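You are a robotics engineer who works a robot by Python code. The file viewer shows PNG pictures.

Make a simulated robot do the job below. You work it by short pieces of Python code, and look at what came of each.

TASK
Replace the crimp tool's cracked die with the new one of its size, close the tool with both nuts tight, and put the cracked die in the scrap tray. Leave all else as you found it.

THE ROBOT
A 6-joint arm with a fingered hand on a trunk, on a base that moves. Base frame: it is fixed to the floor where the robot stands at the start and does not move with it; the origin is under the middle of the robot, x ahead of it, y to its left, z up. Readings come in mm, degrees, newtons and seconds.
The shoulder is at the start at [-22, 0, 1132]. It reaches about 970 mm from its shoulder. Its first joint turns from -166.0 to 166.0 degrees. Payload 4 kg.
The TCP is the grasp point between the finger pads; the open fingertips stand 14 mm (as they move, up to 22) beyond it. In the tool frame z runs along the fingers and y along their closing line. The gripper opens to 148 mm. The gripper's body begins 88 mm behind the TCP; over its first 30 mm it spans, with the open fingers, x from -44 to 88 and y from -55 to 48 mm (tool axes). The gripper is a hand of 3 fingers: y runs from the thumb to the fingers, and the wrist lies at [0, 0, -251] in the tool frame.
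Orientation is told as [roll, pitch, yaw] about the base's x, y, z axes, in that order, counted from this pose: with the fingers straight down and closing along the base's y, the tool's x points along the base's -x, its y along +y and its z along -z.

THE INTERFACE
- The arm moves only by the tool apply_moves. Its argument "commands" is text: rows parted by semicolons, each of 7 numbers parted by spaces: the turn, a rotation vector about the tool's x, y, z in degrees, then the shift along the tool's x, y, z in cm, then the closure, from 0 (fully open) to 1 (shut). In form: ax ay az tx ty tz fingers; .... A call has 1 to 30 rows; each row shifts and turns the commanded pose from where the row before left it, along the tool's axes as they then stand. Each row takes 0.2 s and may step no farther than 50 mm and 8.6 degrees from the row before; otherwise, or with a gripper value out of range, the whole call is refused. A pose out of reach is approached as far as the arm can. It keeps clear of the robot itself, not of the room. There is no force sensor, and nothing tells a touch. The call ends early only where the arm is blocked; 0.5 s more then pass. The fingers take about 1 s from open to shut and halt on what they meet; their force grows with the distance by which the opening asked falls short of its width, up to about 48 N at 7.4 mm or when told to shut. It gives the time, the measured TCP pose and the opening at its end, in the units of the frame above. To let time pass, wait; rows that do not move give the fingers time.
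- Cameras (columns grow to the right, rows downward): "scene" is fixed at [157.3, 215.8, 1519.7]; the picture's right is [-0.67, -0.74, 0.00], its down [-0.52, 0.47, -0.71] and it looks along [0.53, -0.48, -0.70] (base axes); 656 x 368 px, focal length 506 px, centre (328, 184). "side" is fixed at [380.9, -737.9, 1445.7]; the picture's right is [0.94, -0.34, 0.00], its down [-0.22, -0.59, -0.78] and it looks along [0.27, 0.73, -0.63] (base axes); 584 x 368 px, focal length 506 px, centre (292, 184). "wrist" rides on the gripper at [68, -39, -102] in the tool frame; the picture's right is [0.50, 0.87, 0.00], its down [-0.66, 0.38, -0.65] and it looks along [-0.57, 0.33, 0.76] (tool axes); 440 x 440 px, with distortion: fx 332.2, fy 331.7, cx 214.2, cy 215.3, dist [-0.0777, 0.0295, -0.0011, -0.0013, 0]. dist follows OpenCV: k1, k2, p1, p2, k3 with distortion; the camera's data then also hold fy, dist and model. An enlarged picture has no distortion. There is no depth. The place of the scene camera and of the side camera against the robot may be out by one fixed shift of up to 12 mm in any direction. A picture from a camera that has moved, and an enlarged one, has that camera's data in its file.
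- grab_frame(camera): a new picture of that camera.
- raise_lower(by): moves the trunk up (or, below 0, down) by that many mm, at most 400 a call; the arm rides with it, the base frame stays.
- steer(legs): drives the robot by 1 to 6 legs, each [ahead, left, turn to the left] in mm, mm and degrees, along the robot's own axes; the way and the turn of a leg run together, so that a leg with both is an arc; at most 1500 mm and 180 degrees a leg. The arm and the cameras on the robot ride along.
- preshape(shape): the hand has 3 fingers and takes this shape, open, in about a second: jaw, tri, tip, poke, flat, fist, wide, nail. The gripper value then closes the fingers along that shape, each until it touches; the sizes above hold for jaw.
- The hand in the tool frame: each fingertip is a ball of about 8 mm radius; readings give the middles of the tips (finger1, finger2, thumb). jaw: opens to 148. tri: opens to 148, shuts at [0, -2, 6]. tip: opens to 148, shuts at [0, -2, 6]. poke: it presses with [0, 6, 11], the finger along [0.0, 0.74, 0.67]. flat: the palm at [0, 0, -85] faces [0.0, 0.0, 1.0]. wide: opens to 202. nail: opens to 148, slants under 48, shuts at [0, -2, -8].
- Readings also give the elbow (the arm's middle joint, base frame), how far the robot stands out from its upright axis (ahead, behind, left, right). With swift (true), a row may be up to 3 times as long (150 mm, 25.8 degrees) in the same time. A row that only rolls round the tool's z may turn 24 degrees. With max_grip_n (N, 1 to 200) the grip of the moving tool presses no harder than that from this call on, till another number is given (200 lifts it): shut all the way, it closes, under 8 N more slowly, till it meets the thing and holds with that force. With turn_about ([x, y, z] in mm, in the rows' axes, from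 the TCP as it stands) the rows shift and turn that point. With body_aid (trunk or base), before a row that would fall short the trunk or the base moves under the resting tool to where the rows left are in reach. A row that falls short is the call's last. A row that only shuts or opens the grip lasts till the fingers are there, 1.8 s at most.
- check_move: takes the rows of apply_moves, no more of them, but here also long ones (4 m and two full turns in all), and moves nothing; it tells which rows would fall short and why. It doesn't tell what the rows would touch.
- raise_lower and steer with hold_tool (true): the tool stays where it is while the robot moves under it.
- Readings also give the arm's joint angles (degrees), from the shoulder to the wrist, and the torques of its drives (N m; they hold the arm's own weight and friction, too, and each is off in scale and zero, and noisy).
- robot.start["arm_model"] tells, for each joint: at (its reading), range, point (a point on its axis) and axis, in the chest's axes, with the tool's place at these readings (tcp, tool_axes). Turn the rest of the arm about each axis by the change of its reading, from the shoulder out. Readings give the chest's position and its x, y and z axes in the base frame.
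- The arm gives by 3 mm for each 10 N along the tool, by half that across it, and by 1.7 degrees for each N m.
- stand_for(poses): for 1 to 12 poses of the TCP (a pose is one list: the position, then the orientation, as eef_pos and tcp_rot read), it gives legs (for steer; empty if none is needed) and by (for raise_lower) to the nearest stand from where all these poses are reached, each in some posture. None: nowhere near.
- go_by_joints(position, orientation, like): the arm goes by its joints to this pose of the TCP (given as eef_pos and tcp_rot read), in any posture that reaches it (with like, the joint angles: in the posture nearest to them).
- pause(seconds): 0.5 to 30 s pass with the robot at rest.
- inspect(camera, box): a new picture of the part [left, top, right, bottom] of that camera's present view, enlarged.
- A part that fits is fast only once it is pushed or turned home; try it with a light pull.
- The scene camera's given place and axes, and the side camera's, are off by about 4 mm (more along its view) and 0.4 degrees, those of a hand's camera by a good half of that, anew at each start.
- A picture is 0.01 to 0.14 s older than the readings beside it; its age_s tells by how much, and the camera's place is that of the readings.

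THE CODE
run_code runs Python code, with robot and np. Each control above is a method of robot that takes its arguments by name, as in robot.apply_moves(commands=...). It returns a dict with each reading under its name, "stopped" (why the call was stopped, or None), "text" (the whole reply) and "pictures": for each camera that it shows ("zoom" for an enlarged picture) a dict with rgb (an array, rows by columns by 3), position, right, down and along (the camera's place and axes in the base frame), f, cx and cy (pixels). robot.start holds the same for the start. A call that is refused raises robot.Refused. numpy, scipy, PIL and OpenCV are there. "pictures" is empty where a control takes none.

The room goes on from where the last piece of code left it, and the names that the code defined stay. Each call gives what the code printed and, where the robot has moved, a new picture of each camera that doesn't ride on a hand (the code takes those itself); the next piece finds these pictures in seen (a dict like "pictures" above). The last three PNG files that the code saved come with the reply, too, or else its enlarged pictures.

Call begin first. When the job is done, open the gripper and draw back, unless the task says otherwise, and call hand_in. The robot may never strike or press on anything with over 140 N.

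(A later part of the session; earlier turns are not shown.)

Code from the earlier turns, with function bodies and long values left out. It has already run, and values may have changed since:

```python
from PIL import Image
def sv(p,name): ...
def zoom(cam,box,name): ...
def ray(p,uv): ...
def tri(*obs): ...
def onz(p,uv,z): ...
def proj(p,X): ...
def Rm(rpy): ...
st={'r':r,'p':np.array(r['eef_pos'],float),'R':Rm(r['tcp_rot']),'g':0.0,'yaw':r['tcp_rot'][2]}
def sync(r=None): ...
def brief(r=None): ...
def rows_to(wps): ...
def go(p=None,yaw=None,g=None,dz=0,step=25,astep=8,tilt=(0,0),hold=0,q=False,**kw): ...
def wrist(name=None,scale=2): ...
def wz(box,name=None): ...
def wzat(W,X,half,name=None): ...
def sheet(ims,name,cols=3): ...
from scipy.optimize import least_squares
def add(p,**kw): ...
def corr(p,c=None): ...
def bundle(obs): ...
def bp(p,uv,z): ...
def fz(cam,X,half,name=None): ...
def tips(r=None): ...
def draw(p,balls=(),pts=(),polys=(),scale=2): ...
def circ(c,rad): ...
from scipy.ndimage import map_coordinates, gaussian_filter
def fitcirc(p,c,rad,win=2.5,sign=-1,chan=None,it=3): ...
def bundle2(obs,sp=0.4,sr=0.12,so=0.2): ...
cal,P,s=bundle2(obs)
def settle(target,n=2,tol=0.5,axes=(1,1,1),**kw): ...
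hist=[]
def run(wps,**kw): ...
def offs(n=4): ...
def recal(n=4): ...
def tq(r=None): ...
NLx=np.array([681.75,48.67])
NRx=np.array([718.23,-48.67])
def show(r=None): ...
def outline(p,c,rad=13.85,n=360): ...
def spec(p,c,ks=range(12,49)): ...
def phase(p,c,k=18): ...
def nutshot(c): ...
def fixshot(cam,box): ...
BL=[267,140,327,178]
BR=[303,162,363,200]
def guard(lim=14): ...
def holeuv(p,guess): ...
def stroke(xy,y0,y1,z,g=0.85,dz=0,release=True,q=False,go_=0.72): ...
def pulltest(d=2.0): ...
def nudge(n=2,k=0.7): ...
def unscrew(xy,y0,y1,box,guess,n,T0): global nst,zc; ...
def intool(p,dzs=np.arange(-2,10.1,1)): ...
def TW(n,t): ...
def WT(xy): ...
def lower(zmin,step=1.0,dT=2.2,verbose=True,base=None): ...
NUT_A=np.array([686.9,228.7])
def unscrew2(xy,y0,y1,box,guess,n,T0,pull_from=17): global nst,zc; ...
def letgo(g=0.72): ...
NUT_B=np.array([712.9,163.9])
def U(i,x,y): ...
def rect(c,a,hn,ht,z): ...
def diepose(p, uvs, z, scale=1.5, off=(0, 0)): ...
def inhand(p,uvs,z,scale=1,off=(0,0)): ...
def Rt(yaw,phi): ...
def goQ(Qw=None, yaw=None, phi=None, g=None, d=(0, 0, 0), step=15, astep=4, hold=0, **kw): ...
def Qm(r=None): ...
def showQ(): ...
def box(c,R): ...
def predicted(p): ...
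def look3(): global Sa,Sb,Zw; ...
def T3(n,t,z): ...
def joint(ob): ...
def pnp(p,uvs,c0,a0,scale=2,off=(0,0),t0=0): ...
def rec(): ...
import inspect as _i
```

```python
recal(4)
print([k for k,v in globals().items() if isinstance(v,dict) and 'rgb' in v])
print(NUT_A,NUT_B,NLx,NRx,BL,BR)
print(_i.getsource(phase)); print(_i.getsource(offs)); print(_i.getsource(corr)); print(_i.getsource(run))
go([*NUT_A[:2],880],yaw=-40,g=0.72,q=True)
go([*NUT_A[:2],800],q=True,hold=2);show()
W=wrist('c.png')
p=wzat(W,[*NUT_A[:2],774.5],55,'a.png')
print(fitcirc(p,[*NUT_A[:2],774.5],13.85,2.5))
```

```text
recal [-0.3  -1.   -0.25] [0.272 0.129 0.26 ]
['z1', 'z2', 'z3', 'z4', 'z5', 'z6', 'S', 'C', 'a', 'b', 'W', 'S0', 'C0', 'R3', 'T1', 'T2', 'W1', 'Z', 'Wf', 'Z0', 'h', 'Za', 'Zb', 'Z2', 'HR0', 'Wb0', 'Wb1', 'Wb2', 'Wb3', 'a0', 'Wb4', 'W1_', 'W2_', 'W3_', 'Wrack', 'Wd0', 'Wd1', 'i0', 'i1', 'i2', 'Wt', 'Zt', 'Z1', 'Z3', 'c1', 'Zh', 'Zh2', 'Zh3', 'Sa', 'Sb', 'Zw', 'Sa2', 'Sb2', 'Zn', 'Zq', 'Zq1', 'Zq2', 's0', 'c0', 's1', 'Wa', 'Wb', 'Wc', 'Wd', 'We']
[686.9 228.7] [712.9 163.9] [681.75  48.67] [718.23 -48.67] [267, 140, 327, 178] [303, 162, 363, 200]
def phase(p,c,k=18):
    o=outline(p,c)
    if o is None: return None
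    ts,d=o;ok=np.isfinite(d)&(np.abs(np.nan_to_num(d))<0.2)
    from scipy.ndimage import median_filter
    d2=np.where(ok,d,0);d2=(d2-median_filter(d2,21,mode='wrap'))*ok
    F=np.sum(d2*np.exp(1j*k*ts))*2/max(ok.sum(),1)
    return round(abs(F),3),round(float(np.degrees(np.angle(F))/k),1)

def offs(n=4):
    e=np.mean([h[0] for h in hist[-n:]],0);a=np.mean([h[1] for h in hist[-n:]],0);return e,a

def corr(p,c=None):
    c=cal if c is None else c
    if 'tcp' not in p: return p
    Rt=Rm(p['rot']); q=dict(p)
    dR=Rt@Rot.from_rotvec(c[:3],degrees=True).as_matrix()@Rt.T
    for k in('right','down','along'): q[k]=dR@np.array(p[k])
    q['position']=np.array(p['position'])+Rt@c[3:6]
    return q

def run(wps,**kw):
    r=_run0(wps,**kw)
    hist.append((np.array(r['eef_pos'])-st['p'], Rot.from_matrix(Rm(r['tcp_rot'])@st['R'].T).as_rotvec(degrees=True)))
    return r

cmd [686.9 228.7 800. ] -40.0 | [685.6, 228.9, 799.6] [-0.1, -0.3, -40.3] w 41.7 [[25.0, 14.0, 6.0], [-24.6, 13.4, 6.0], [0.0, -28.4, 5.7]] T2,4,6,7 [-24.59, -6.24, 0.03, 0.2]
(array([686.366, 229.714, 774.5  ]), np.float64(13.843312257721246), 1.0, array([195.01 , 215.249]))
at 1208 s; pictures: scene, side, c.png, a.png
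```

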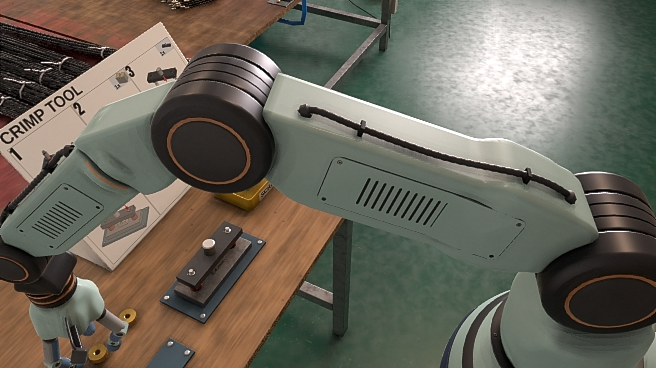

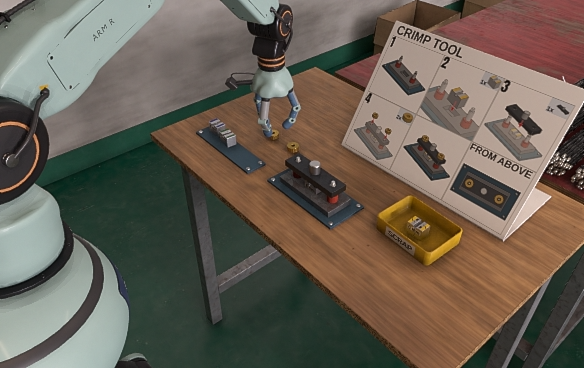

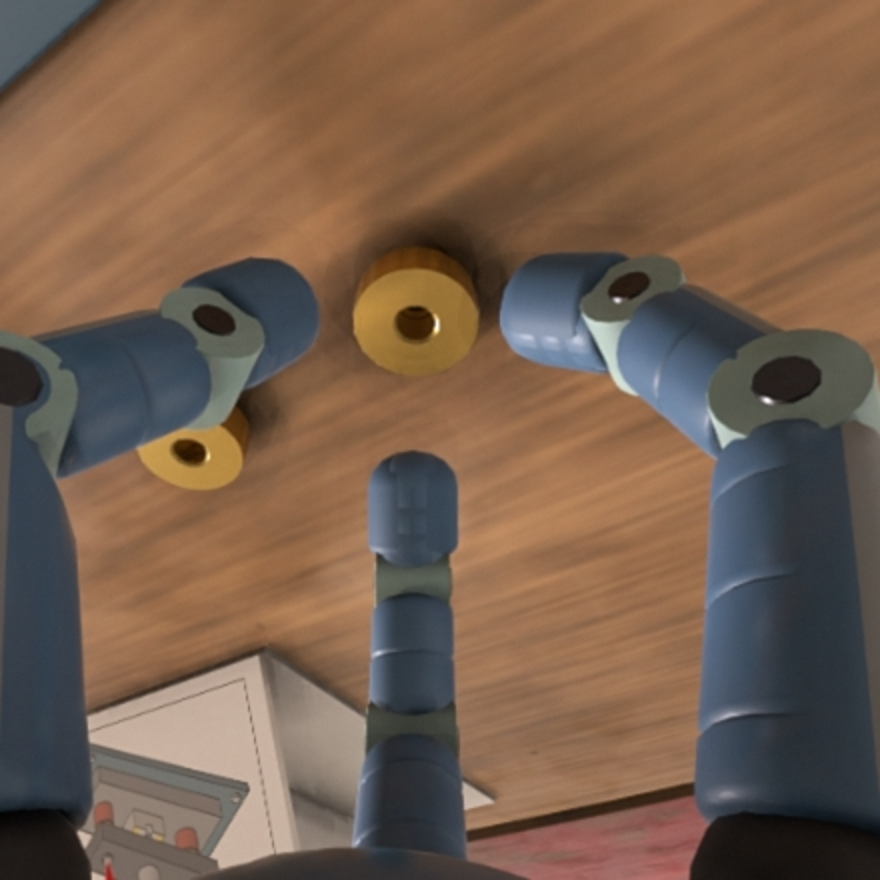

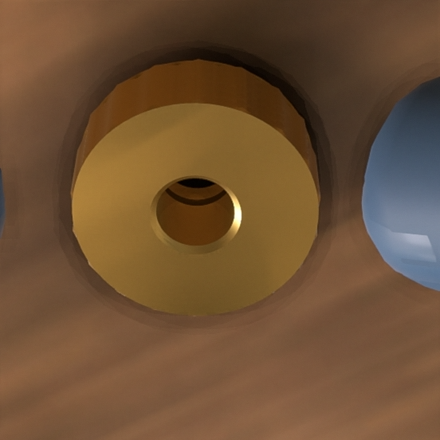

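```python
go([687.3,229.4,790],q=True,hold=1);show()
go([None,None,782],q=True,hold=1);show()
go([None,None,777],q=True,hold=1);show()
def relnut(zt,name=None,c0=None):
    W=wrist();c=[*(W['tcp'][:2] if c0 is None else c0),zt]
    p=wzat(W,c,62,name);f=fitcirc(p,c,13.85,2.5)
    if f is None: print('no fit');return None,p
    rel=f[0]-W['tcp'];print('nut',np.round(f[0],2),'r',round(f[1],2),'q',round(f[2],2),'rel',np.round(rel,2),'ph',phase(p,f[0]))
    return f,p
f,p=relnut(774.5,'a.png')
print(offs(3))
```

```text
cmd [687.3 229.4 790. ] -40.0 | [686.4, 229.5, 789.8] [0.0, -0.3, -39.9] w 41.7 [[25.0, 14.0, 6.0], [-24.6, 13.4, 6.0], [0.0, -28.4, 5.7]] T2,4,6,7 [-23.53, -6.01, 0.02, 0.28]
cmd [687.3 229.4 782. ] -40.0 | [687.1, 228.3, 781.3] [0.0, -0.3, -39.9] w 41.7 [[25.0, 14.0, 6.0], [-24.6, 13.4, 6.0], [0.0, -28.4, 5.7]] T2,4,6,7 [-23.58, -6.13, -0.06, 0.14]
cmd [687.3 229.4 777. ] -40.0 | [687.2, 227.5, 777.7] [0.0, -0.3, -39.9] w 41.7 [[25.0, 14.0, 6.0], [-24.6, 13.4, 6.0], [0.0, -28.4, 5.7]] T2,4,6,7 [-24.19, -6.4, -0.02, 0.17]
nut [687.17 228.88 774.5 ] r 13.98 q 1.0 rel [-0.03  1.38 -3.2 ] ph (np.float64(0.014), 8.2)
(array([-0.4  , -0.967, -0.067]), array([-0.193, -0.23 ,  0.1  ]))
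at 1210 s; pictures: scene, side, a.png
```

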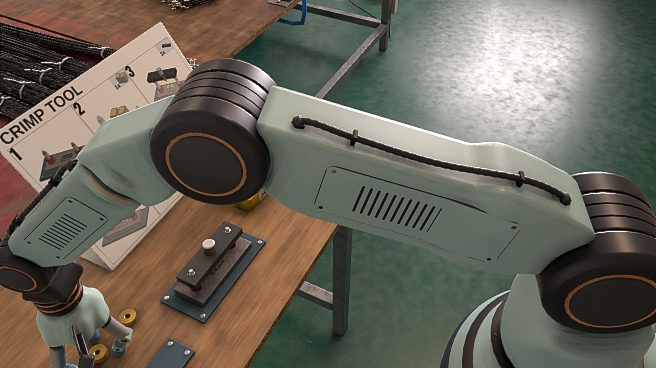

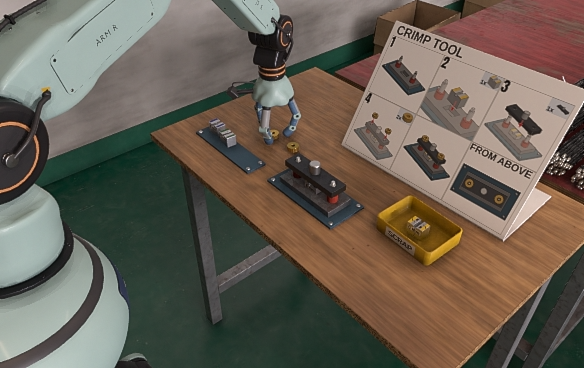

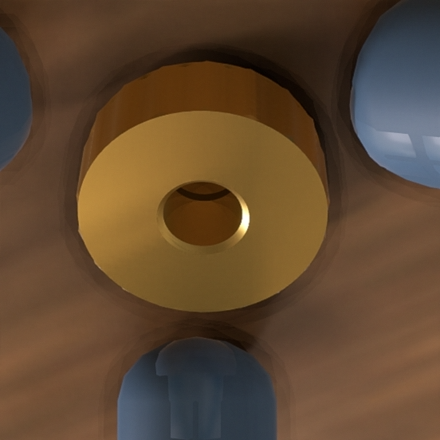

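```python
go([687.3,230.1,775.5],q=True,hold=1);show()
print(lower(772.5,step=0.5,dT=1.6,base=-23.8))
```

```text
cmd [687.3 230.1 775.5] -40.0 | [687.0, 229.2, 774.8] [0.0, -0.3, -39.9] w 41.7 [[25.0, 14.0, 6.0], [-24.6, 13.4, 6.0], [0.0, -28.4, 5.7]] T2,4,6,7 [-24.17, -6.01, -0.03, 0.14]
775.0 [687.0, 229.2, 774.9] -24.35 -6.05 [6.0, 6.0, 5.7]
774.5 [687.0, 229.3, 774.6] -23.1 -5.13 [5.3, 6.0, 5.7]
774.0 [687.0, 229.2, 774.6] -22.42 -5.76 [5.3, 6.0, 5.7]
773.5 [686.8, 229.7, 774.6] -22.92 -5.21 [5.3, 6.0, 5.7]
773.0 [687.0, 229.5, 774.5] -20.66 -4.09 [5.3, 6.0, 5.7]
True
at 1213 s; pictures: scene, side
```

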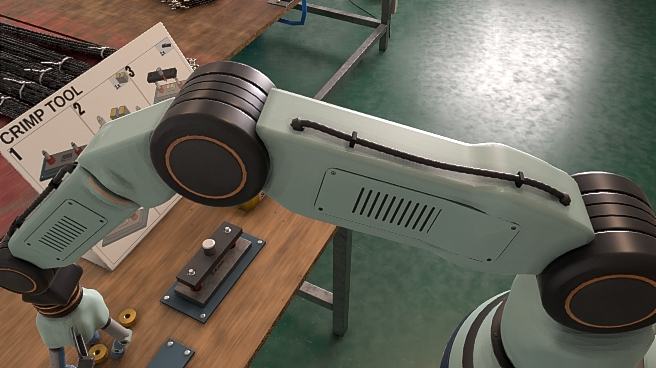

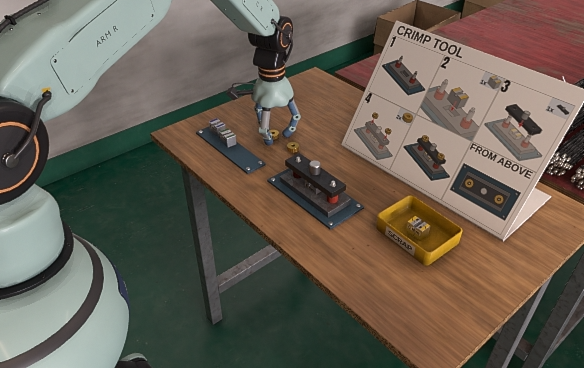

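```python
go([None,None,774.3],q=True,hold=1);show()
go(g=0.79,hold=3,q=True);show()
go(g=0.84,hold=4,q=True);show()
f,p1=relnut(774.5)
go(dz=4,q=True,hold=2);show()
f,p2=relnut(778.5)
s=fz('scene',[687,229,772],31)
sheet([p1['rgb'],p2['rgb']],'a.png',2);sv(s,'b.png')
```

```text
cmd [687.3 230.1 774.3] -40.0 | [687.9, 230.1, 775.9] [0.0, -0.2, -39.9] w 42.3 [[26.0, 14.9, 5.7], [-24.5, 14.9, 6.3], [0.0, -28.4, 5.7]] T2,4,6,7 [-23.5, -5.33, -0.03, 0.16]
cmd [687.3 230.1 774.3] -40.0 | [687.9, 230.3, 775.8] [0.0, -0.3, -39.9] w 29.8 [[19.9, 12.5, 5.8], [-21.5, 12.6, 6.0], [0.3, -22.7, 6.1]] T2,4,6,7 [-23.39, -6.01, -0.04, 0.14]
cmd [687.3 230.1 774.3] -40.0 | [687.7, 230.2, 774.1] [0.0, -0.3, -39.9] w 28.9 [[16.0, 8.9, 4.1], [-16.6, 10.4, 3.5], [-0.1, -18.7, 5.0]] T2,4,6,7 [-24.29, -5.95, 0.13, 0.16]
nut [690.41 230.77 774.5 ] r 14.05 q 0.76 rel [2.71 0.57 0.4 ] ph (np.float64(0.016), -9.5)
cmd [687.3 230.1 778.3] -40.0 | [687.5, 230.9, 778.5] [0.0, -0.3, -39.9] w 28.9 [[15.1, 9.4, 4.3], [-16.6, 10.4, 3.5], [-0.1, -18.7, 5.0]] T2,4,6,7 [-24.12, -6.5, 0.16, 0.06]
nut [690.53 231.13 778.5 ] r 14.08 q 0.75 rel [3.03 0.23 0.  ] ph (np.float64(0.013), -8.5)
at 1218 s; pictures: scene, side, a.png, b.png
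```

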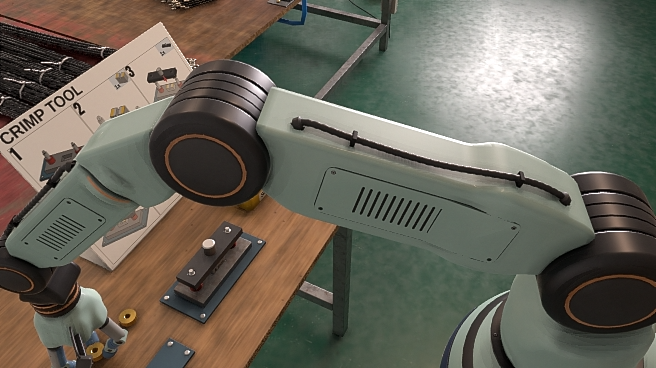

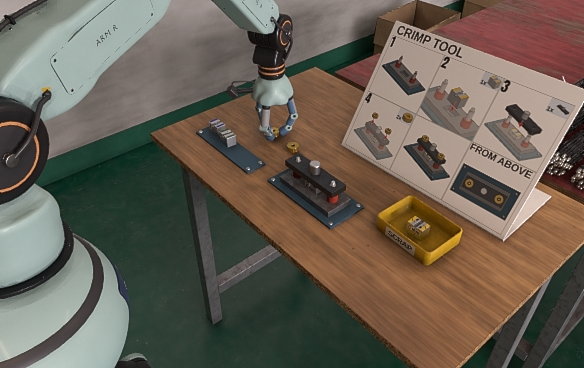

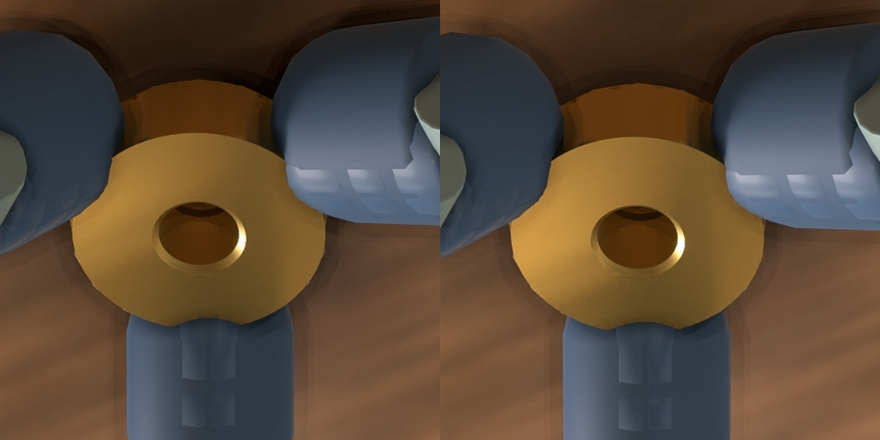

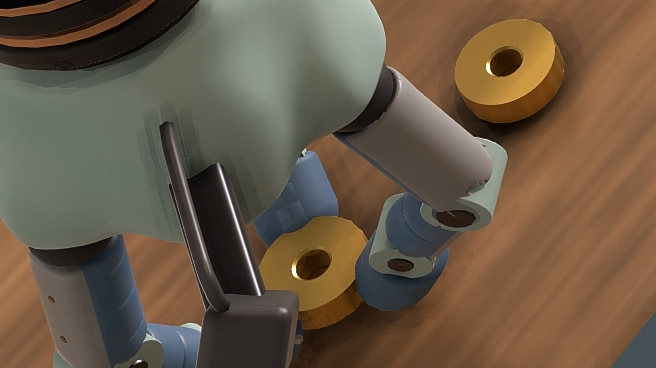

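```python
def edgepts(p,c,rad,win=1.0,sign=-1):
    q=corr(p);img=p['rgb'].astype(float)
    f=gaussian_filter(img[...,0]+img[...,1]-1.3*img[...,2],0.8);out=[]
    for t in np.linspace(0,6.2832,144,endpoint=False):
        e=np.array([np.cos(t),np.sin(t),0])
        u0,u1=proj(q,c+(rad-win)*e),proj(q,c+(rad+win)*e)
        uv=u0+(u1-u0)*np.linspace(0,1,61)[:,None]
        if uv.min()<2 or uv[:,0].max()>f.shape[1]-3 or uv[:,1].max()>f.shape[0]-3: continue
        g=np.gradient(map_coordinates(f,[uv[:,1],uv[:,0]],order=1))*sign;i=np.argmax(g)
        if 0<i<60: out.append(uv[i])
    return np.array(out)
def nutpose(p,c,rad):
    q=corr(p);uv=edgepts(p,np.array(c),rad)
    d=np.array([np.array(q['along'])+(u-q['cx'])/q['f']*np.array(q['right'])+(v-q['cy'])/q['f']*np.array(q['down']) for u,v in uv]);o=np.array(q['position'])
    def res(x):
        n=np.array([x[3],x[4],1.]);n/=np.linalg.norm(n)
        X=o+d*(((x[:3]-o)@n)/(d@n))[:,None]
        return np.linalg.norm(X-x[:3],axis=1)-13.86
    s=least_squares(res,[*c,0,0],loss='cauchy',f_scale=0.08,x_scale=[1,1,1,.02,.02])
    rel=s.x[:3]-p['tcp'];rt=Rm(p['rot']).T@rel
    print('pose',np.round(s.x[:3],2),'rel',np.round(rel,2),'tool',np.round(rt,2),'tilt',np.round(np.degrees(s.x[3:]),1),'inl',round(np.mean(np.abs(s.fun)<0.15),2))
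    return s.x,rel
def look(zt,name=None,c0=None):
    f,p=relnut(zt,name,c0)
    if f is None: return None,None,p
    x,rel=nutpose(p,f[0],f[1]);return x,rel,p
print(p.keys())
nutpose(p,[687.17,228.88,774.5],13.98)
nutpose(p1,[690.41,230.77,774.5],14.05)
nutpose(p2,[690.53,231.13,778.5],14.08)
```

```text
dict_keys(['position', 'right', 'down', 'along', 'f', 'cx', 'cy', 'age_s', 'rgb', 'tcp', 'rot'])
pose [686.46 229.04 775.46] rel [-0.74  1.54 -2.24] tool [1.56 0.71 2.23] tilt [ 0.1 -0.1] inl 0.99
pose [688.95 231.04 776.36] rel [1.25 0.84 2.26] tool [-0.43  1.45 -2.26] tilt [ 0.5 -0.7] inl 0.78
pose [688.86 231.44 780.62] rel [1.36 0.54 2.12] tool [-0.71  1.29 -2.11] tilt [ 0.6 -0.7] inl 0.79
at 1218 s; pictures: none, as the robot has not moved
```

```python
go([None,None,800],q=True,step=6)
go([None,None,875],q=True,step=12);show()
go([*NLx,875],yaw=-6,q=True,step=15,astep=4,hold=1);show()
x,rel,p=look(877.1,'a.png')
W=wrist('c.png')
zs=wzat(W,[*NLx,828.5],40,'b.png')
print(offs(3))
```

```text
cmd [687.3 230.1 875. ] -40.0 | [686.9, 230.1, 875.5] [0.0, -0.3, -39.9] w 28.9 [[15.1, 9.4, 4.3], [-17.1, 8.9, 3.8], [-0.1, -18.7, 5.0]] T2,4,6,7 [-23.08, -6.79, 0.22, 0.11]
cmd [681.8  48.7 875. ] -6.0 | [679.9, 47.3, 876.5] [0.0, -0.2, -5.9] w 28.9 [[14.9, 8.4, 4.2], [-16.4, 8.9, 3.6], [-0.1, -18.7, 5.0]] T2,4,6,7 [-19.1, -5.33, 0.09, 0.17]
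nut [682.71  48.05 877.1 ] r 13.9 q 0.72 rel [2.81 0.75 0.6 ] ph (np.float64(0.01), -3.8)
pose [682.2   47.77 877.8 ] rel [2.3  0.47 1.3 ] tool [-2.24  0.71 -1.3 ] tilt [ 0.8 -0.6] inl 0.79
(array([-0.95 , -0.457,  0.8  ]), array([-0.135, -0.22 ,  0.1  ]))
at 1224 s; pictures: scene, side, a.png, c.png, b.png
```

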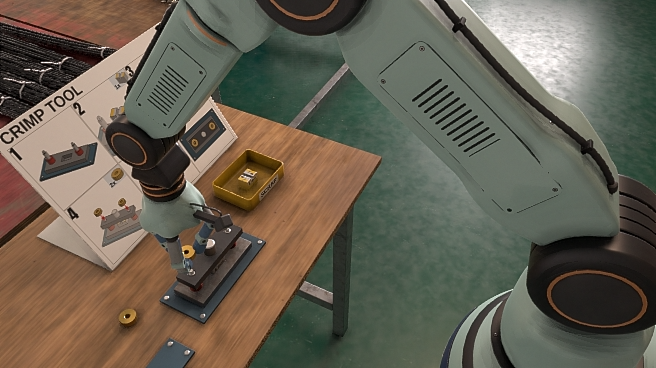

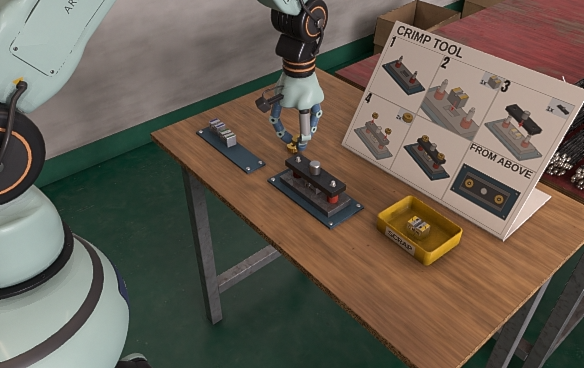

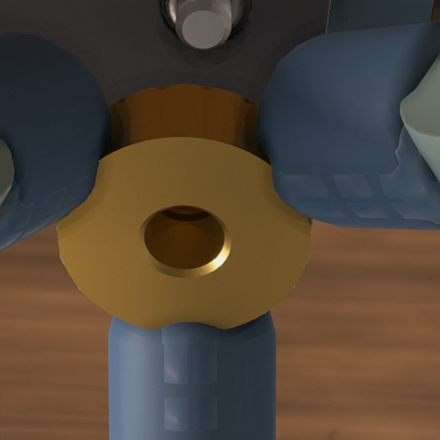

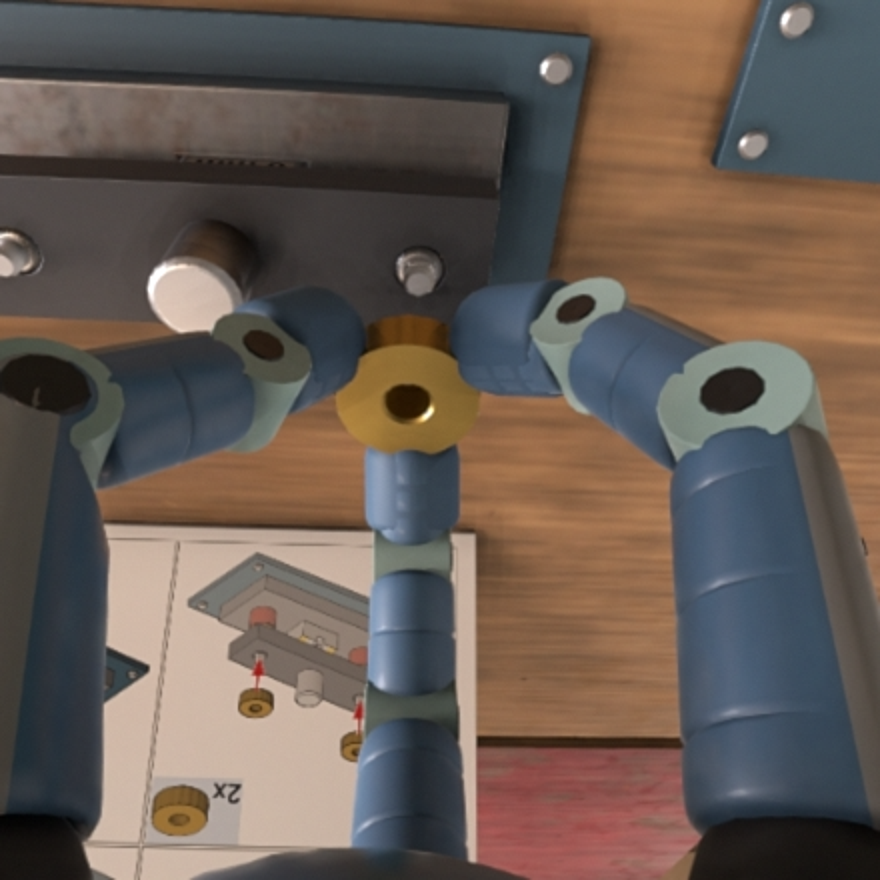

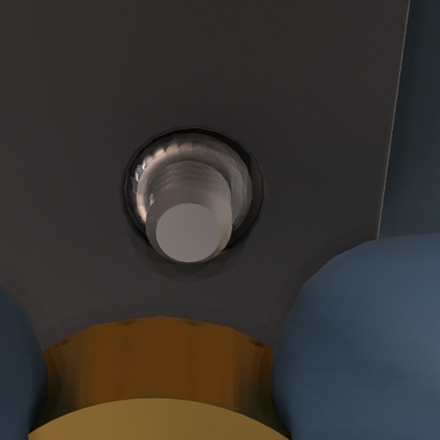

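```python
Rt=Rm(W['rot'])
print('cam in tool',Rt.T@(np.array(W['position'])-W['tcp']), Rm(p2['rot']).T@(np.array(p2['position'])-p2['tcp']),Rm(p['rot']).T@(np.array(p['position'])-p['tcp']))
print(cal)
print('stud',onz(corr(zs),np.array([190.,232.]),828.5), 'hole', onz(corr(zs),np.array([195.,190.]),822))
r=robot.pause(seconds=0.5);print(r['eef_pos'],r['tcp_rot']);st['r']=r
x,rel,p=look(877.1)
W=wrist();zs=wzat(W,[*NLx,828.5],30,'b.png')
print(Rm(W['rot']).T@(np.array(W['position'])-W['tcp']))
```

```text
cam in tool [  67.596  -38.991 -102.037] [  68.847  -38.461 -102.662] [  67.596  -38.991 -102.037]
[-0.202  0.246 -0.046  1.104  2.537  0.041]
stud [682.041  49.84  828.5  ] hole [681.041  49.873 822.   ]
[679.9, 47.7, 876.5] [-0.1, -0.2, -5.9]
nut [682.03  48.22 877.1 ] r 13.7 q 0.74 rel [2.13 0.52 0.6 ] ph (np.float64(0.009), -1.8)
pose [682.62  48.39 876.33] rel [ 2.72  0.69 -0.17] tool [-2.64  0.97  0.18] tilt [ 0.7 -0.5] inl 0.8
[  67.275  -38.43  -100.669]
at 1224 s; pictures: scene, side, b.png
```

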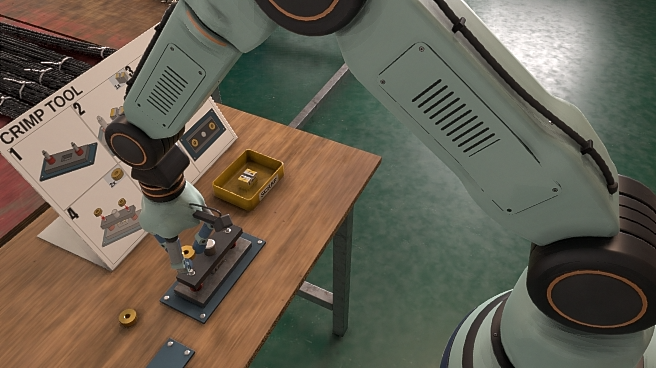

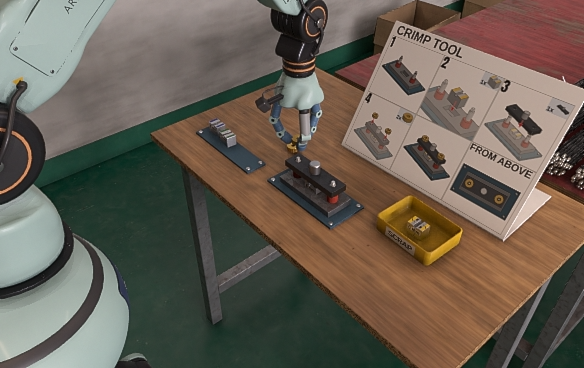

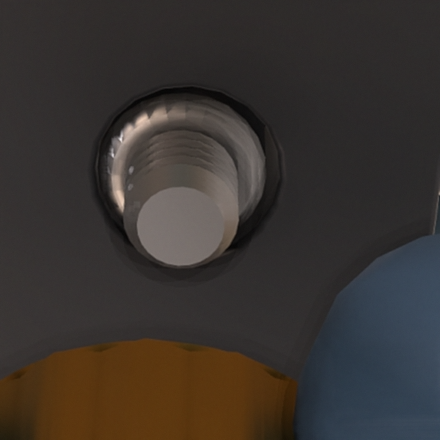

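```python
CAM=np.array([68.,-39.,-102.])
def fixc(p):
    q=dict(p);q['tcp']=st['p'].copy();q['position']=q['tcp']+Rm(p['rot'])@CAM;return q
def look(zrel,name=None,c0=(0,0),half=62,verbose=True):
    W=fixc(wrist());c=st['p']+np.array([c0[0],c0[1],zrel])
    p=fixc(wzat(W,c,half,name));f=fitcirc(p,c,13.85,2.5)
    if f is None: print('no fit');return None,None,p
    x,rel=nutpose(p,f[0],f[1]);return x,rel,p
x,rel,p=look(1.2,c0=(1.8,0.4))
zs2=fixc(zs)
print('stud',onz(corr(zs2),np.array([181.,226.]),828.5))
go([681.75-0.3,48.67+1.6,860],q=True,step=8,hold=1);show()
go([None,None,848],q=True,step=6,hold=2);show()
x,rel,p=look(1.2,'c.png',c0=(1.8,0.4))
s=fixshot('side',BL);sv(s,'a.png')
c=fz('scene',[*NLx,835],31,'b.png')
```

```text
pose [683.64  48.87 876.2 ] rel [1.89 0.2  1.2 ] tool [-1.86  0.39 -1.19] tilt [ 0.7 -0.4] inl 0.76
stud [682.805  49.975 828.5  ]
cmd [681.4  50.3 860. ] -6.0 | [680.7, 48.4, 860.3] [-0.1, -0.2, -5.9] w 28.9 [[15.3, 9.3, 4.0], [-16.4, 8.9, 3.6], [-0.1, -18.7, 5.0]] T2,4,6,7 [-19.63, -5.45, 0.15, 0.13]
cmd [681.4  50.3 848. ] -6.0 | [681.8, 48.2, 848.9] [-0.1, -0.2, -5.9] w 28.9 [[15.3, 9.3, 4.0], [-16.4, 8.9, 3.6], [-0.1, -18.7, 5.0]] T2,4,6,7 [-20.45, -4.63, -0.05, 0.14]
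pose [683.4   50.64 849.04] rel [1.95 0.37 1.04] tool [-1.91  0.57 -1.04] tilt [ 0.7 -0.3] inl 0.77
at 1226 s; pictures: scene, side, c.png, a.png, b.png
```

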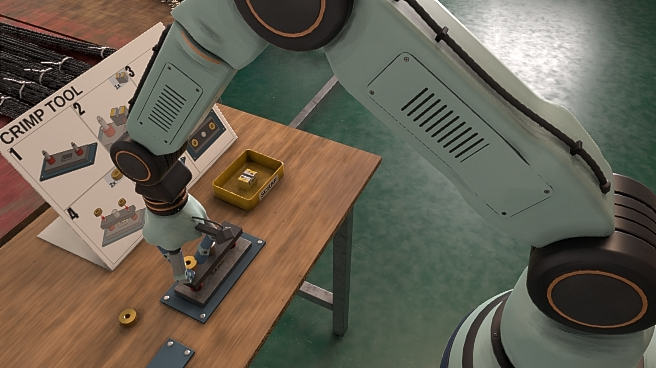

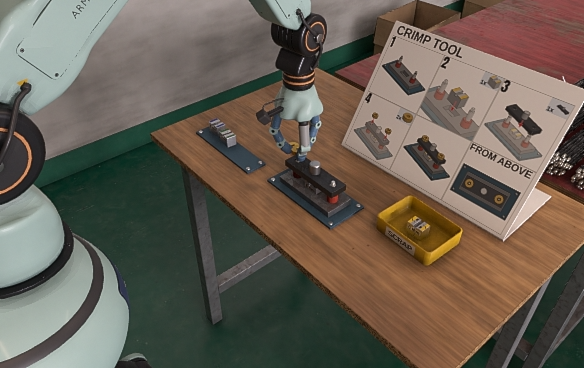

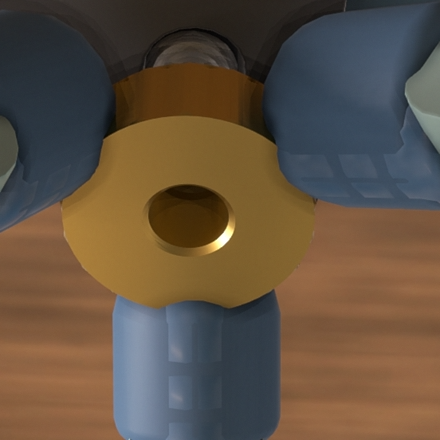

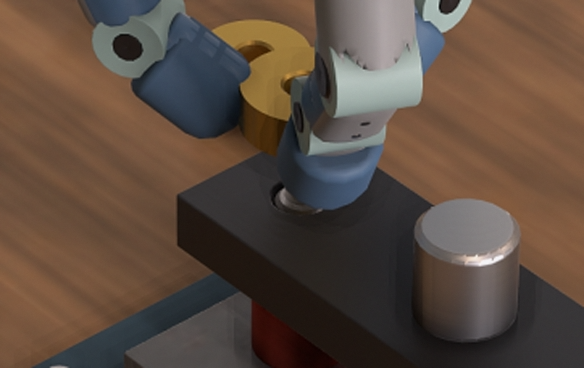

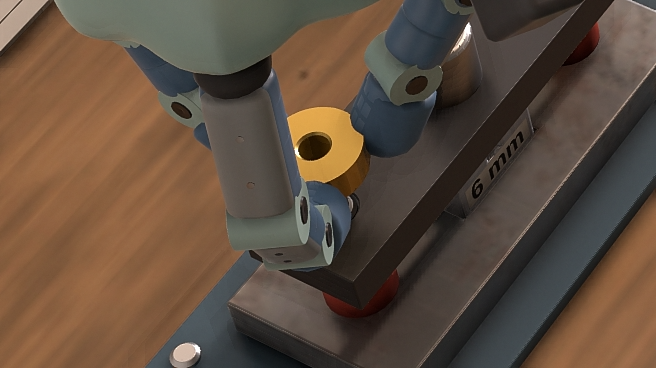

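```python
go([681.0,49.7,846],q=True,hold=2);show()
x,rel,p=look(1.1,c0=(1.8,0.4))
def ring(c,r,n=36): return [np.array(c)+r*np.array([np.cos(t),np.sin(t),0]) for t in np.linspace(0,6.2832,n,endpoint=False)]
from PIL import ImageDraw
def ov(p,pts,name,k=2):
    im=Image.fromarray(p['rgb']).resize((p['rgb'].shape[1]*k,p['rgb'].shape[0]*k),Image.BICUBIC);d=ImageDraw.Draw(im);q=corr(p)
    for X in pts:
        u,v=(np.array(proj(q,X))+0.5)*k-0.5;d.ellipse([u-1.5,v-1.5,u+1.5,v+1.5],fill=(0,255,0))
    im.save(name)
ov(p,ring([682.8,50,822],7.0)+ring(x[:3],13.86),'a.png')
ov(zs2,ring([682.8,50,822],7.0)+ring([682.8,50,828.5],3.0),'b.png')
```

```text
cmd [681.   49.7 846. ] -6.0 | [679.9, 48.6, 846.8] [-0.1, -0.2, -5.9] w 28.9 [[15.3, 9.3, 4.0], [-16.4, 8.9, 3.6], [-0.1, -18.7, 5.0]] T2,4,6,7 [-19.96, -4.9, 0.04, 0.14]
pose [682.9   50.12 847.23] rel [1.9  0.42 1.23] tool [-1.85  0.61 -1.23] tilt [ 0.8 -0.4] inl 0.74
at 1227 s; pictures: scene, side, a.png, b.png
```

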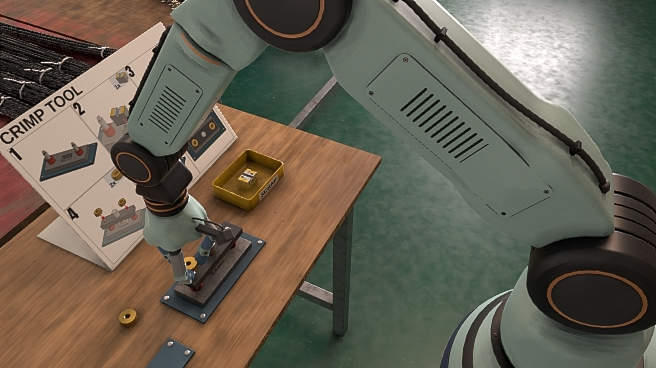

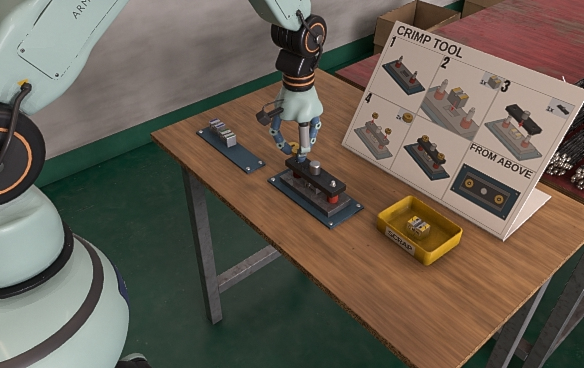

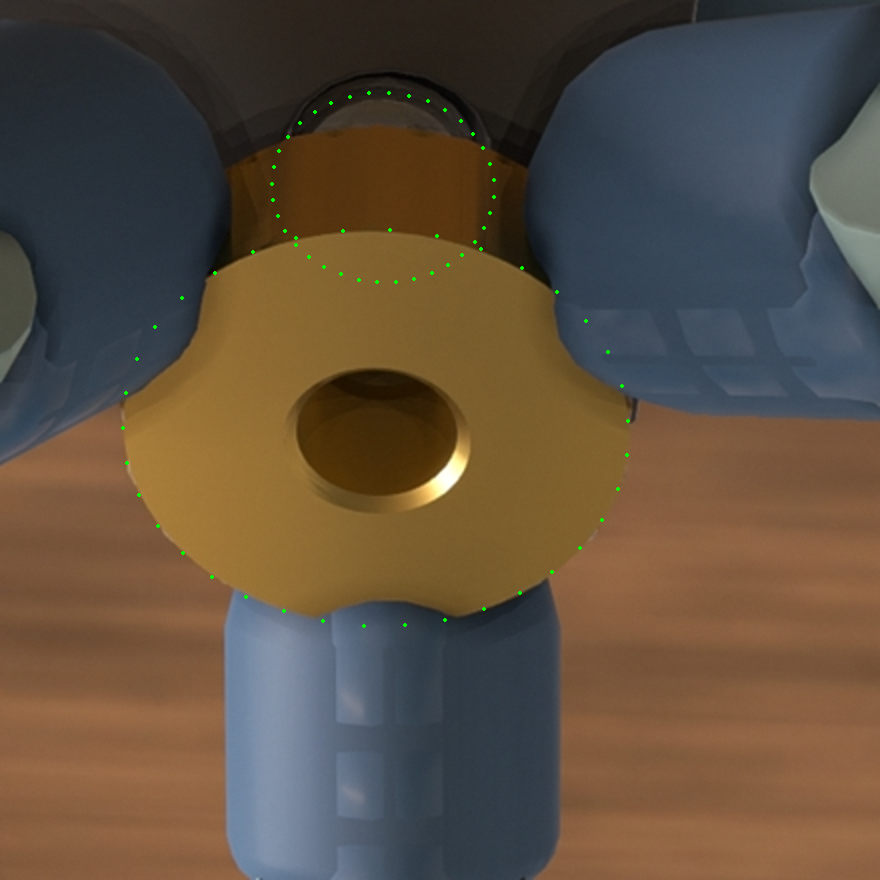

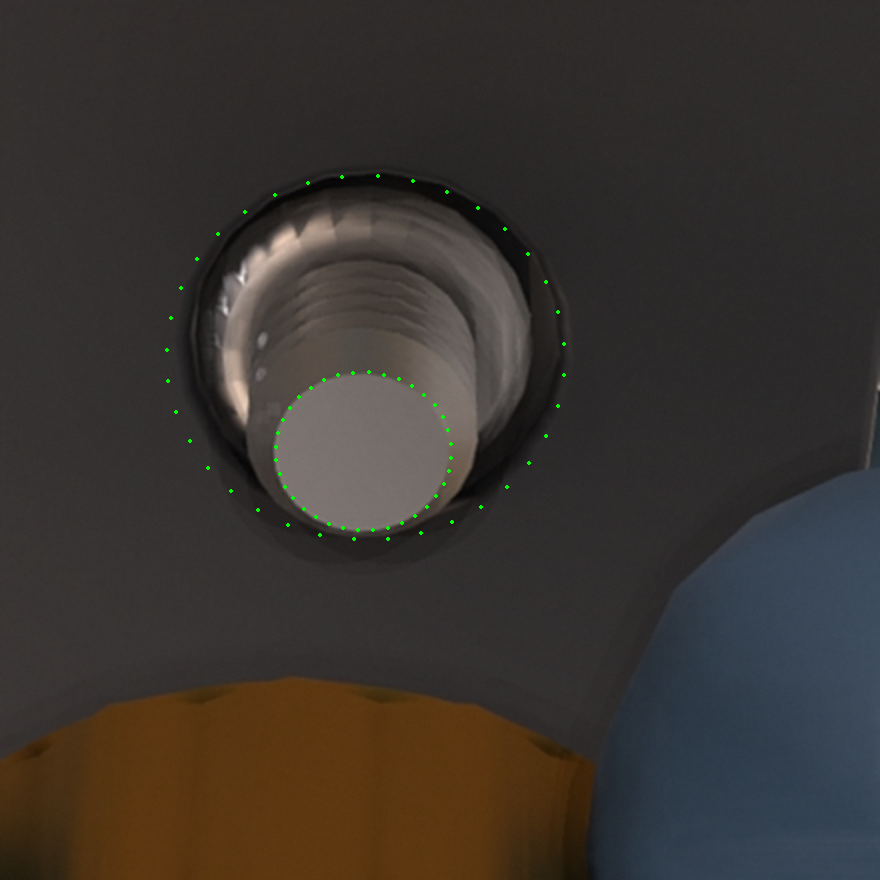

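```python
go([680.4,49.6,844],q=True,hold=2);show()
def low2(zmin,step=0.7,dT=1.8,base=None,zrel=1.2):
    Ts=[]
    while st['p'][2]-step>=zmin-1e-6:
        r=go(dz=-step,q=True,hold=1);T=r['joint torques']
        print(round(st['p'][2],1),r['eef_pos'],T[1],T[3],T[5],r['fingertips'])
        if T[1]>base+dT: return True
    return False
print(low2(837,base=-20.0))
x,rel,p=look(2,'a.png',c0=(1.8,0.4))
c=fz('scene',[*NLx,835],31,'b.png')
```

```text
cmd [680.4  49.6 844. ] -6.0 | [678.8, 49.4, 843.6] [-0.1, -0.2, -5.9] w 28.9 [[15.3, 9.3, 4.0], [-16.4, 8.9, 3.6], [-0.1, -18.7, 5.0]] T2,4,6,7 [-20.28, -5.27, 0.18, 0.12]
843.3 [679.6, 50.2, 843.4] -20.35 -5.59 0.1 [[15.3, 9.3, 4.0], [-16.4, 8.9, 3.6], [-0.1, -18.7, 5.0]]
842.6 [679.4, 50.1, 841.1] -19.51 -5.66 0.01 [[15.3, 9.3, 4.0], [-16.4, 8.9, 3.6], [-0.1, -18.7, 5.0]]
841.9 [679.4, 50.1, 841.2] -20.16 -5.47 0.08 [[15.3, 9.3, 4.0], [-16.4, 8.9, 3.6], [-0.1, -18.7, 5.0]]
841.2 [680.8, 48.4, 841.2] -20.6 -5.21 -0.02 [[15.3, 9.3, 4.0], [-16.4, 8.9, 3.6], [-0.1, -18.7, 5.0]]
840.5 [680.8, 48.4, 841.3] -20.32 -5.2 0.04 [[15.3, 9.3, 4.0], [-16.4, 8.9, 3.6], [-0.1, -18.7, 5.0]]
839.8 [681.2, 50.3, 840.5] -21.06 -4.91 0.1 [[15.3, 9.3, 4.0], [-17.4, 9.1, 4.3], [-0.1, -18.7, 5.0]]
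839.1 [681.2, 49.6, 837.7] -20.04 -5.4 0.21 [[15.5, 7.3, 3.5], [-16.0, 9.3, 4.4], [-0.1, -19.7, 3.6]]
838.4 [681.3, 49.5, 837.5] -18.93 -4.44 0.19 [[15.5, 7.3, 3.5], [-16.0, 9.3, 4.4], [-0.1, -19.7, 3.6]]
837.7 [681.3, 49.6, 837.5] -18.02 -3.94 0.34 [[15.5, 7.3, 3.5], [-16.0, 9.3, 4.4], [-0.1, -19.7, 3.6]]
True
pose [682.22  49.58 839.02] rel [ 1.82 -0.02  1.32] tool [-1.82  0.16 -1.32] tilt [0.1 0. ] inl 0.79
at 1234 s; pictures: scene, side, a.png, b.png
```

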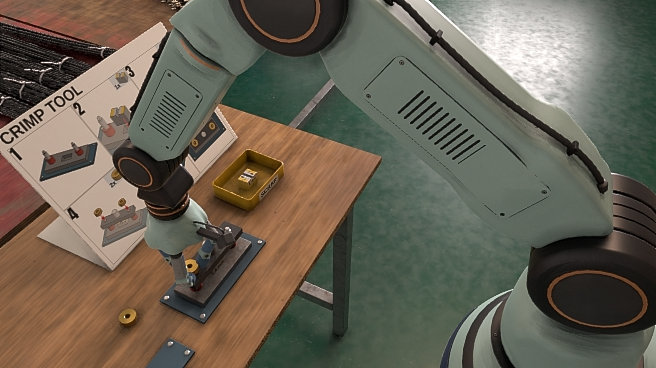

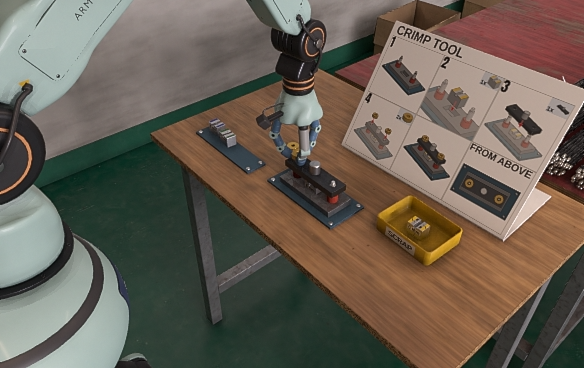

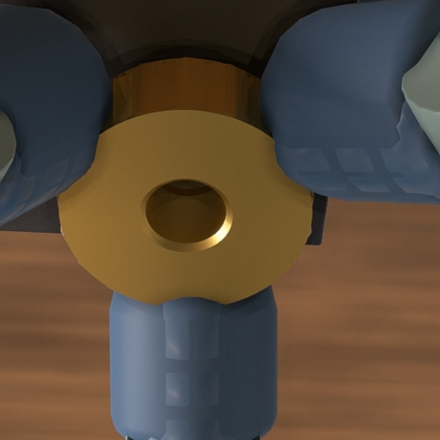

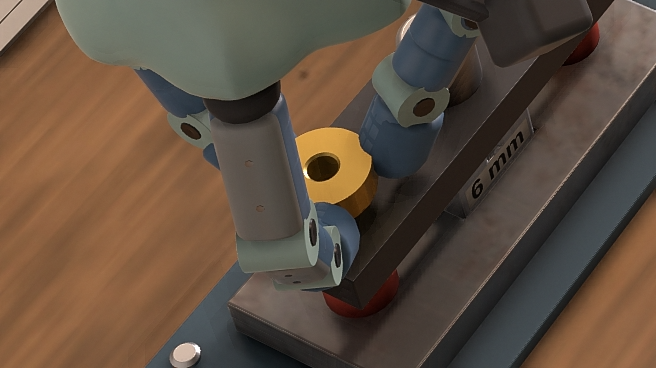

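```python
AX=np.array([682.2,49.6]);off=np.array([-1.82,0.16,0])
def about(ax,off,y0,y1,z0,z1,n=None,verbose=True):
    n=n or int(np.ceil(abs(y1-y0)/17))
    for i in range(1,n+1):
        y=y0+(y1-y0)*i/n;xy=ax-(Rm([0,0,y])@off)[:2]
        go([*xy,z0+(z1-z0)*i/n],yaw=y,q=True,astep=6)
        if verbose: show()
        a=guard()
        if max(abs(a[0]),abs(a[1]))>14: print('bend',a);return False
    return True
about(AX,off,-6,-73,837.8,837.6)
x,rel,p=look(1.5,'a.png',c0=(AX-st['p'][:2]))
s=fixshot('side',BL);sv(s,'b.png');print(holeuv(s,(304,126)))
```

```text
cmd [680.5  50.2 837.8] -22.8 | [681.3, 49.9, 837.5] [0.0, -0.2, -22.7] w 28.5 [[15.5, 7.3, 3.5], [-16.0, 9.3, 4.4], [-0.1, -19.7, 3.6]] T2,4,6,7 [-18.27, -3.16, 0.39, 0.18]
cmd [680.7  50.6 837.7] -39.5 | [681.6, 50.0, 837.5] [0.1, 0.0, -39.4] w 28.6 [[15.5, 7.3, 3.5], [-16.5, 9.5, 4.2], [-0.1, -19.7, 3.6]] T2,4,6,7 [-18.56, -3.0, 0.25, 0.17]
cmd [681.1  51.  837.6] -56.2 | [682.1, 49.4, 838.9] [-0.1, 0.0, -56.3] w 28.8 [[15.5, 7.3, 3.5], [-16.5, 9.5, 4.2], [-0.1, -19.7, 3.6]] T2,4,6,7 [-19.14, -4.73, -0.21, 0.16]
cmd [681.5  51.3 837.6] -73.0 | [682.1, 49.6, 838.8] [0.1, -0.1, -73.0] w 28.5 [[14.9, 9.2, 3.4], [-16.5, 9.5, 4.2], [0.5, -17.9, 3.8]] T2,4,6,7 [-18.55, -4.45, -0.12, 0.22]
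pose [682.67  49.14 839.07] rel [ 1.15 -2.15  1.47] tool [-2.4   0.48 -1.46] tilt [0.  0.2] inl 0.82
(304.09, 115.08)
at 1238 s; pictures: scene, side, a.png, b.png
```

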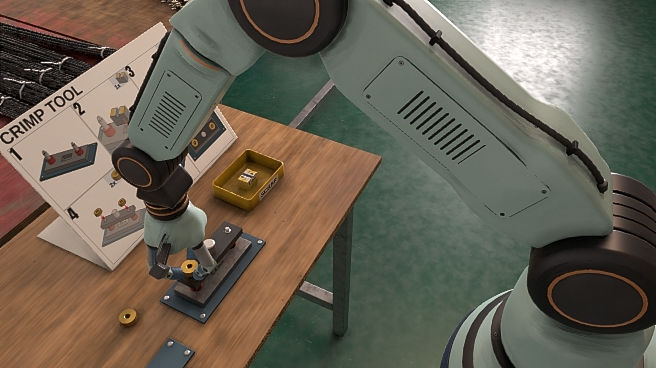

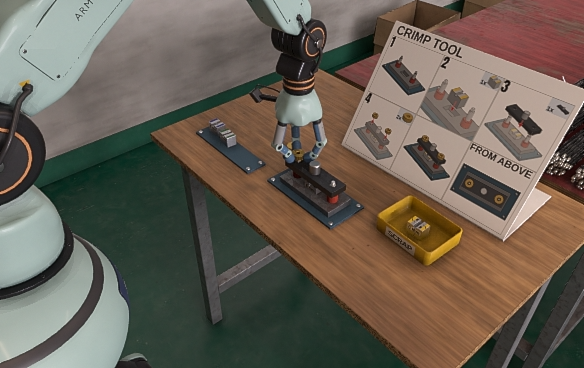

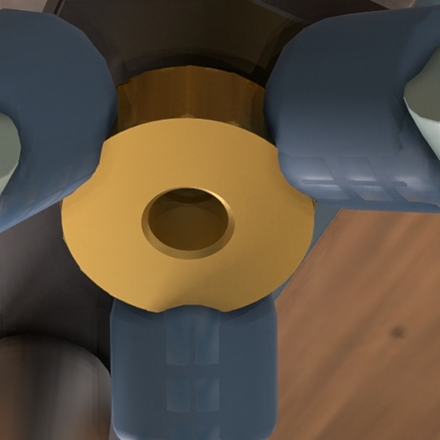

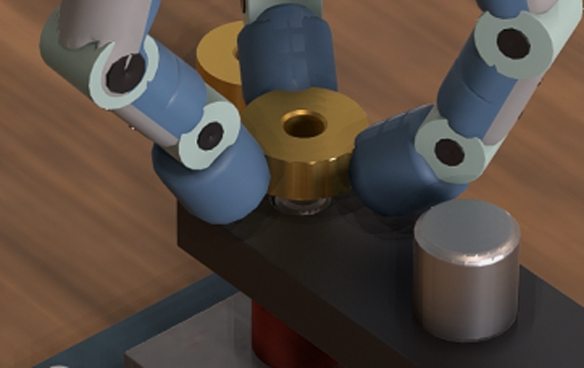

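```python
go([None,None,838.5],q=True)
letgo(0.72);show()
s=fixshot('side',BL);print(holeuv(s,(304,125)))
hist.clear()
go([*NLx,838],yaw=-60,q=True,hold=1);show()
for y in(-45,-30,-15,-6):
    go(yaw=y,q=True,hold=1);show()
print(offs(5))
x,rel,p=look(3,'a.png')
go(yaw=-73,q=True,hold=1);show()
x,rel,p=look(3,'b.png')
```

```text
cmd [681.5  51.3 838.5] -73.0 | [681.6, 51.7, 837.3] [0.2, -0.1, -73.0] w 43.6 [[24.2, 14.1, 3.9], [-25.0, 15.5, 6.0], [0.2, -28.8, 5.6]] T2,4,6,7 [-20.03, -4.94, 0.07, 0.14]
(304.17, 114.98)
cmd [681.8  48.7 838. ] -60.0 | [681.6, 48.5, 836.8] [0.1, 0.0, -59.9] w 43.6 [[24.2, 14.1, 3.9], [-25.0, 15.5, 6.0], [0.2, -28.8, 5.6]] T2,4,6,7 [-20.58, -5.3, 0.12, 0.24]
cmd [681.8  48.7 838. ] -45.0 | [681.9, 50.0, 838.6] [0.2, 0.0, -44.7] w 43.6 [[24.2, 14.1, 3.9], [-25.0, 15.5, 6.0], [0.2, -28.8, 5.6]] T2,4,6,7 [-20.84, -5.02, -0.03, 0.13]
cmd [681.8  48.7 838. ] -30.0 | [681.4, 48.4, 837.8] [0.3, 0.0, -29.8] w 43.6 [[24.2, 14.1, 3.9], [-25.0, 15.5, 6.0], [0.2, -28.8, 5.6]] T2,4,6,7 [-20.66, -5.0, 0.06, 0.17]
cmd [681.8  48.7 838. ] -15.0 | [681.3, 48.5, 837.9] [0.3, 0.0, -15.0] w 43.6 [[24.2, 14.1, 3.9], [-25.0, 15.5, 6.0], [0.2, -28.8, 5.6]] T2,4,6,7 [-20.0, -5.31, -0.02, 0.18]
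cmd [681.8  48.7 838. ] -6.0 | [681.2, 48.5, 837.9] [0.0, -0.4, -5.8] w 43.6 [[24.2, 14.1, 3.9], [-25.0, 15.5, 6.0], [0.2, -28.8, 5.6]] T2,4,6,7 [-20.45, -5.2, 0.03, 0.16]
(array([-0.27,  0.11, -0.2 ]), array([ 0.14 , -0.171,  0.16 ]))
pose [683.31  49.15 840.14] rel [1.56 0.48 2.14] tool [-1.52  0.63 -2.13] tilt [0.1 0.1] inl 0.85
cmd [681.8  48.7 838. ] -73.0 | [681.7, 50.1, 837.7] [0.2, -0.2, -72.7] w 43.6 [[24.2, 14.1, 3.9], [-25.0, 15.5, 6.0], [0.2, -28.8, 5.6]] T2,4,6,7 [-20.51, -4.74, 0.06, 0.21]
pose [682.81  46.61 839.85] rel [ 1.06 -2.06  1.85] tool [-2.28  0.4  -1.84] tilt [0. 0.] inl 1.0
at 1247 s; pictures: scene, side, a.png, b.png
```

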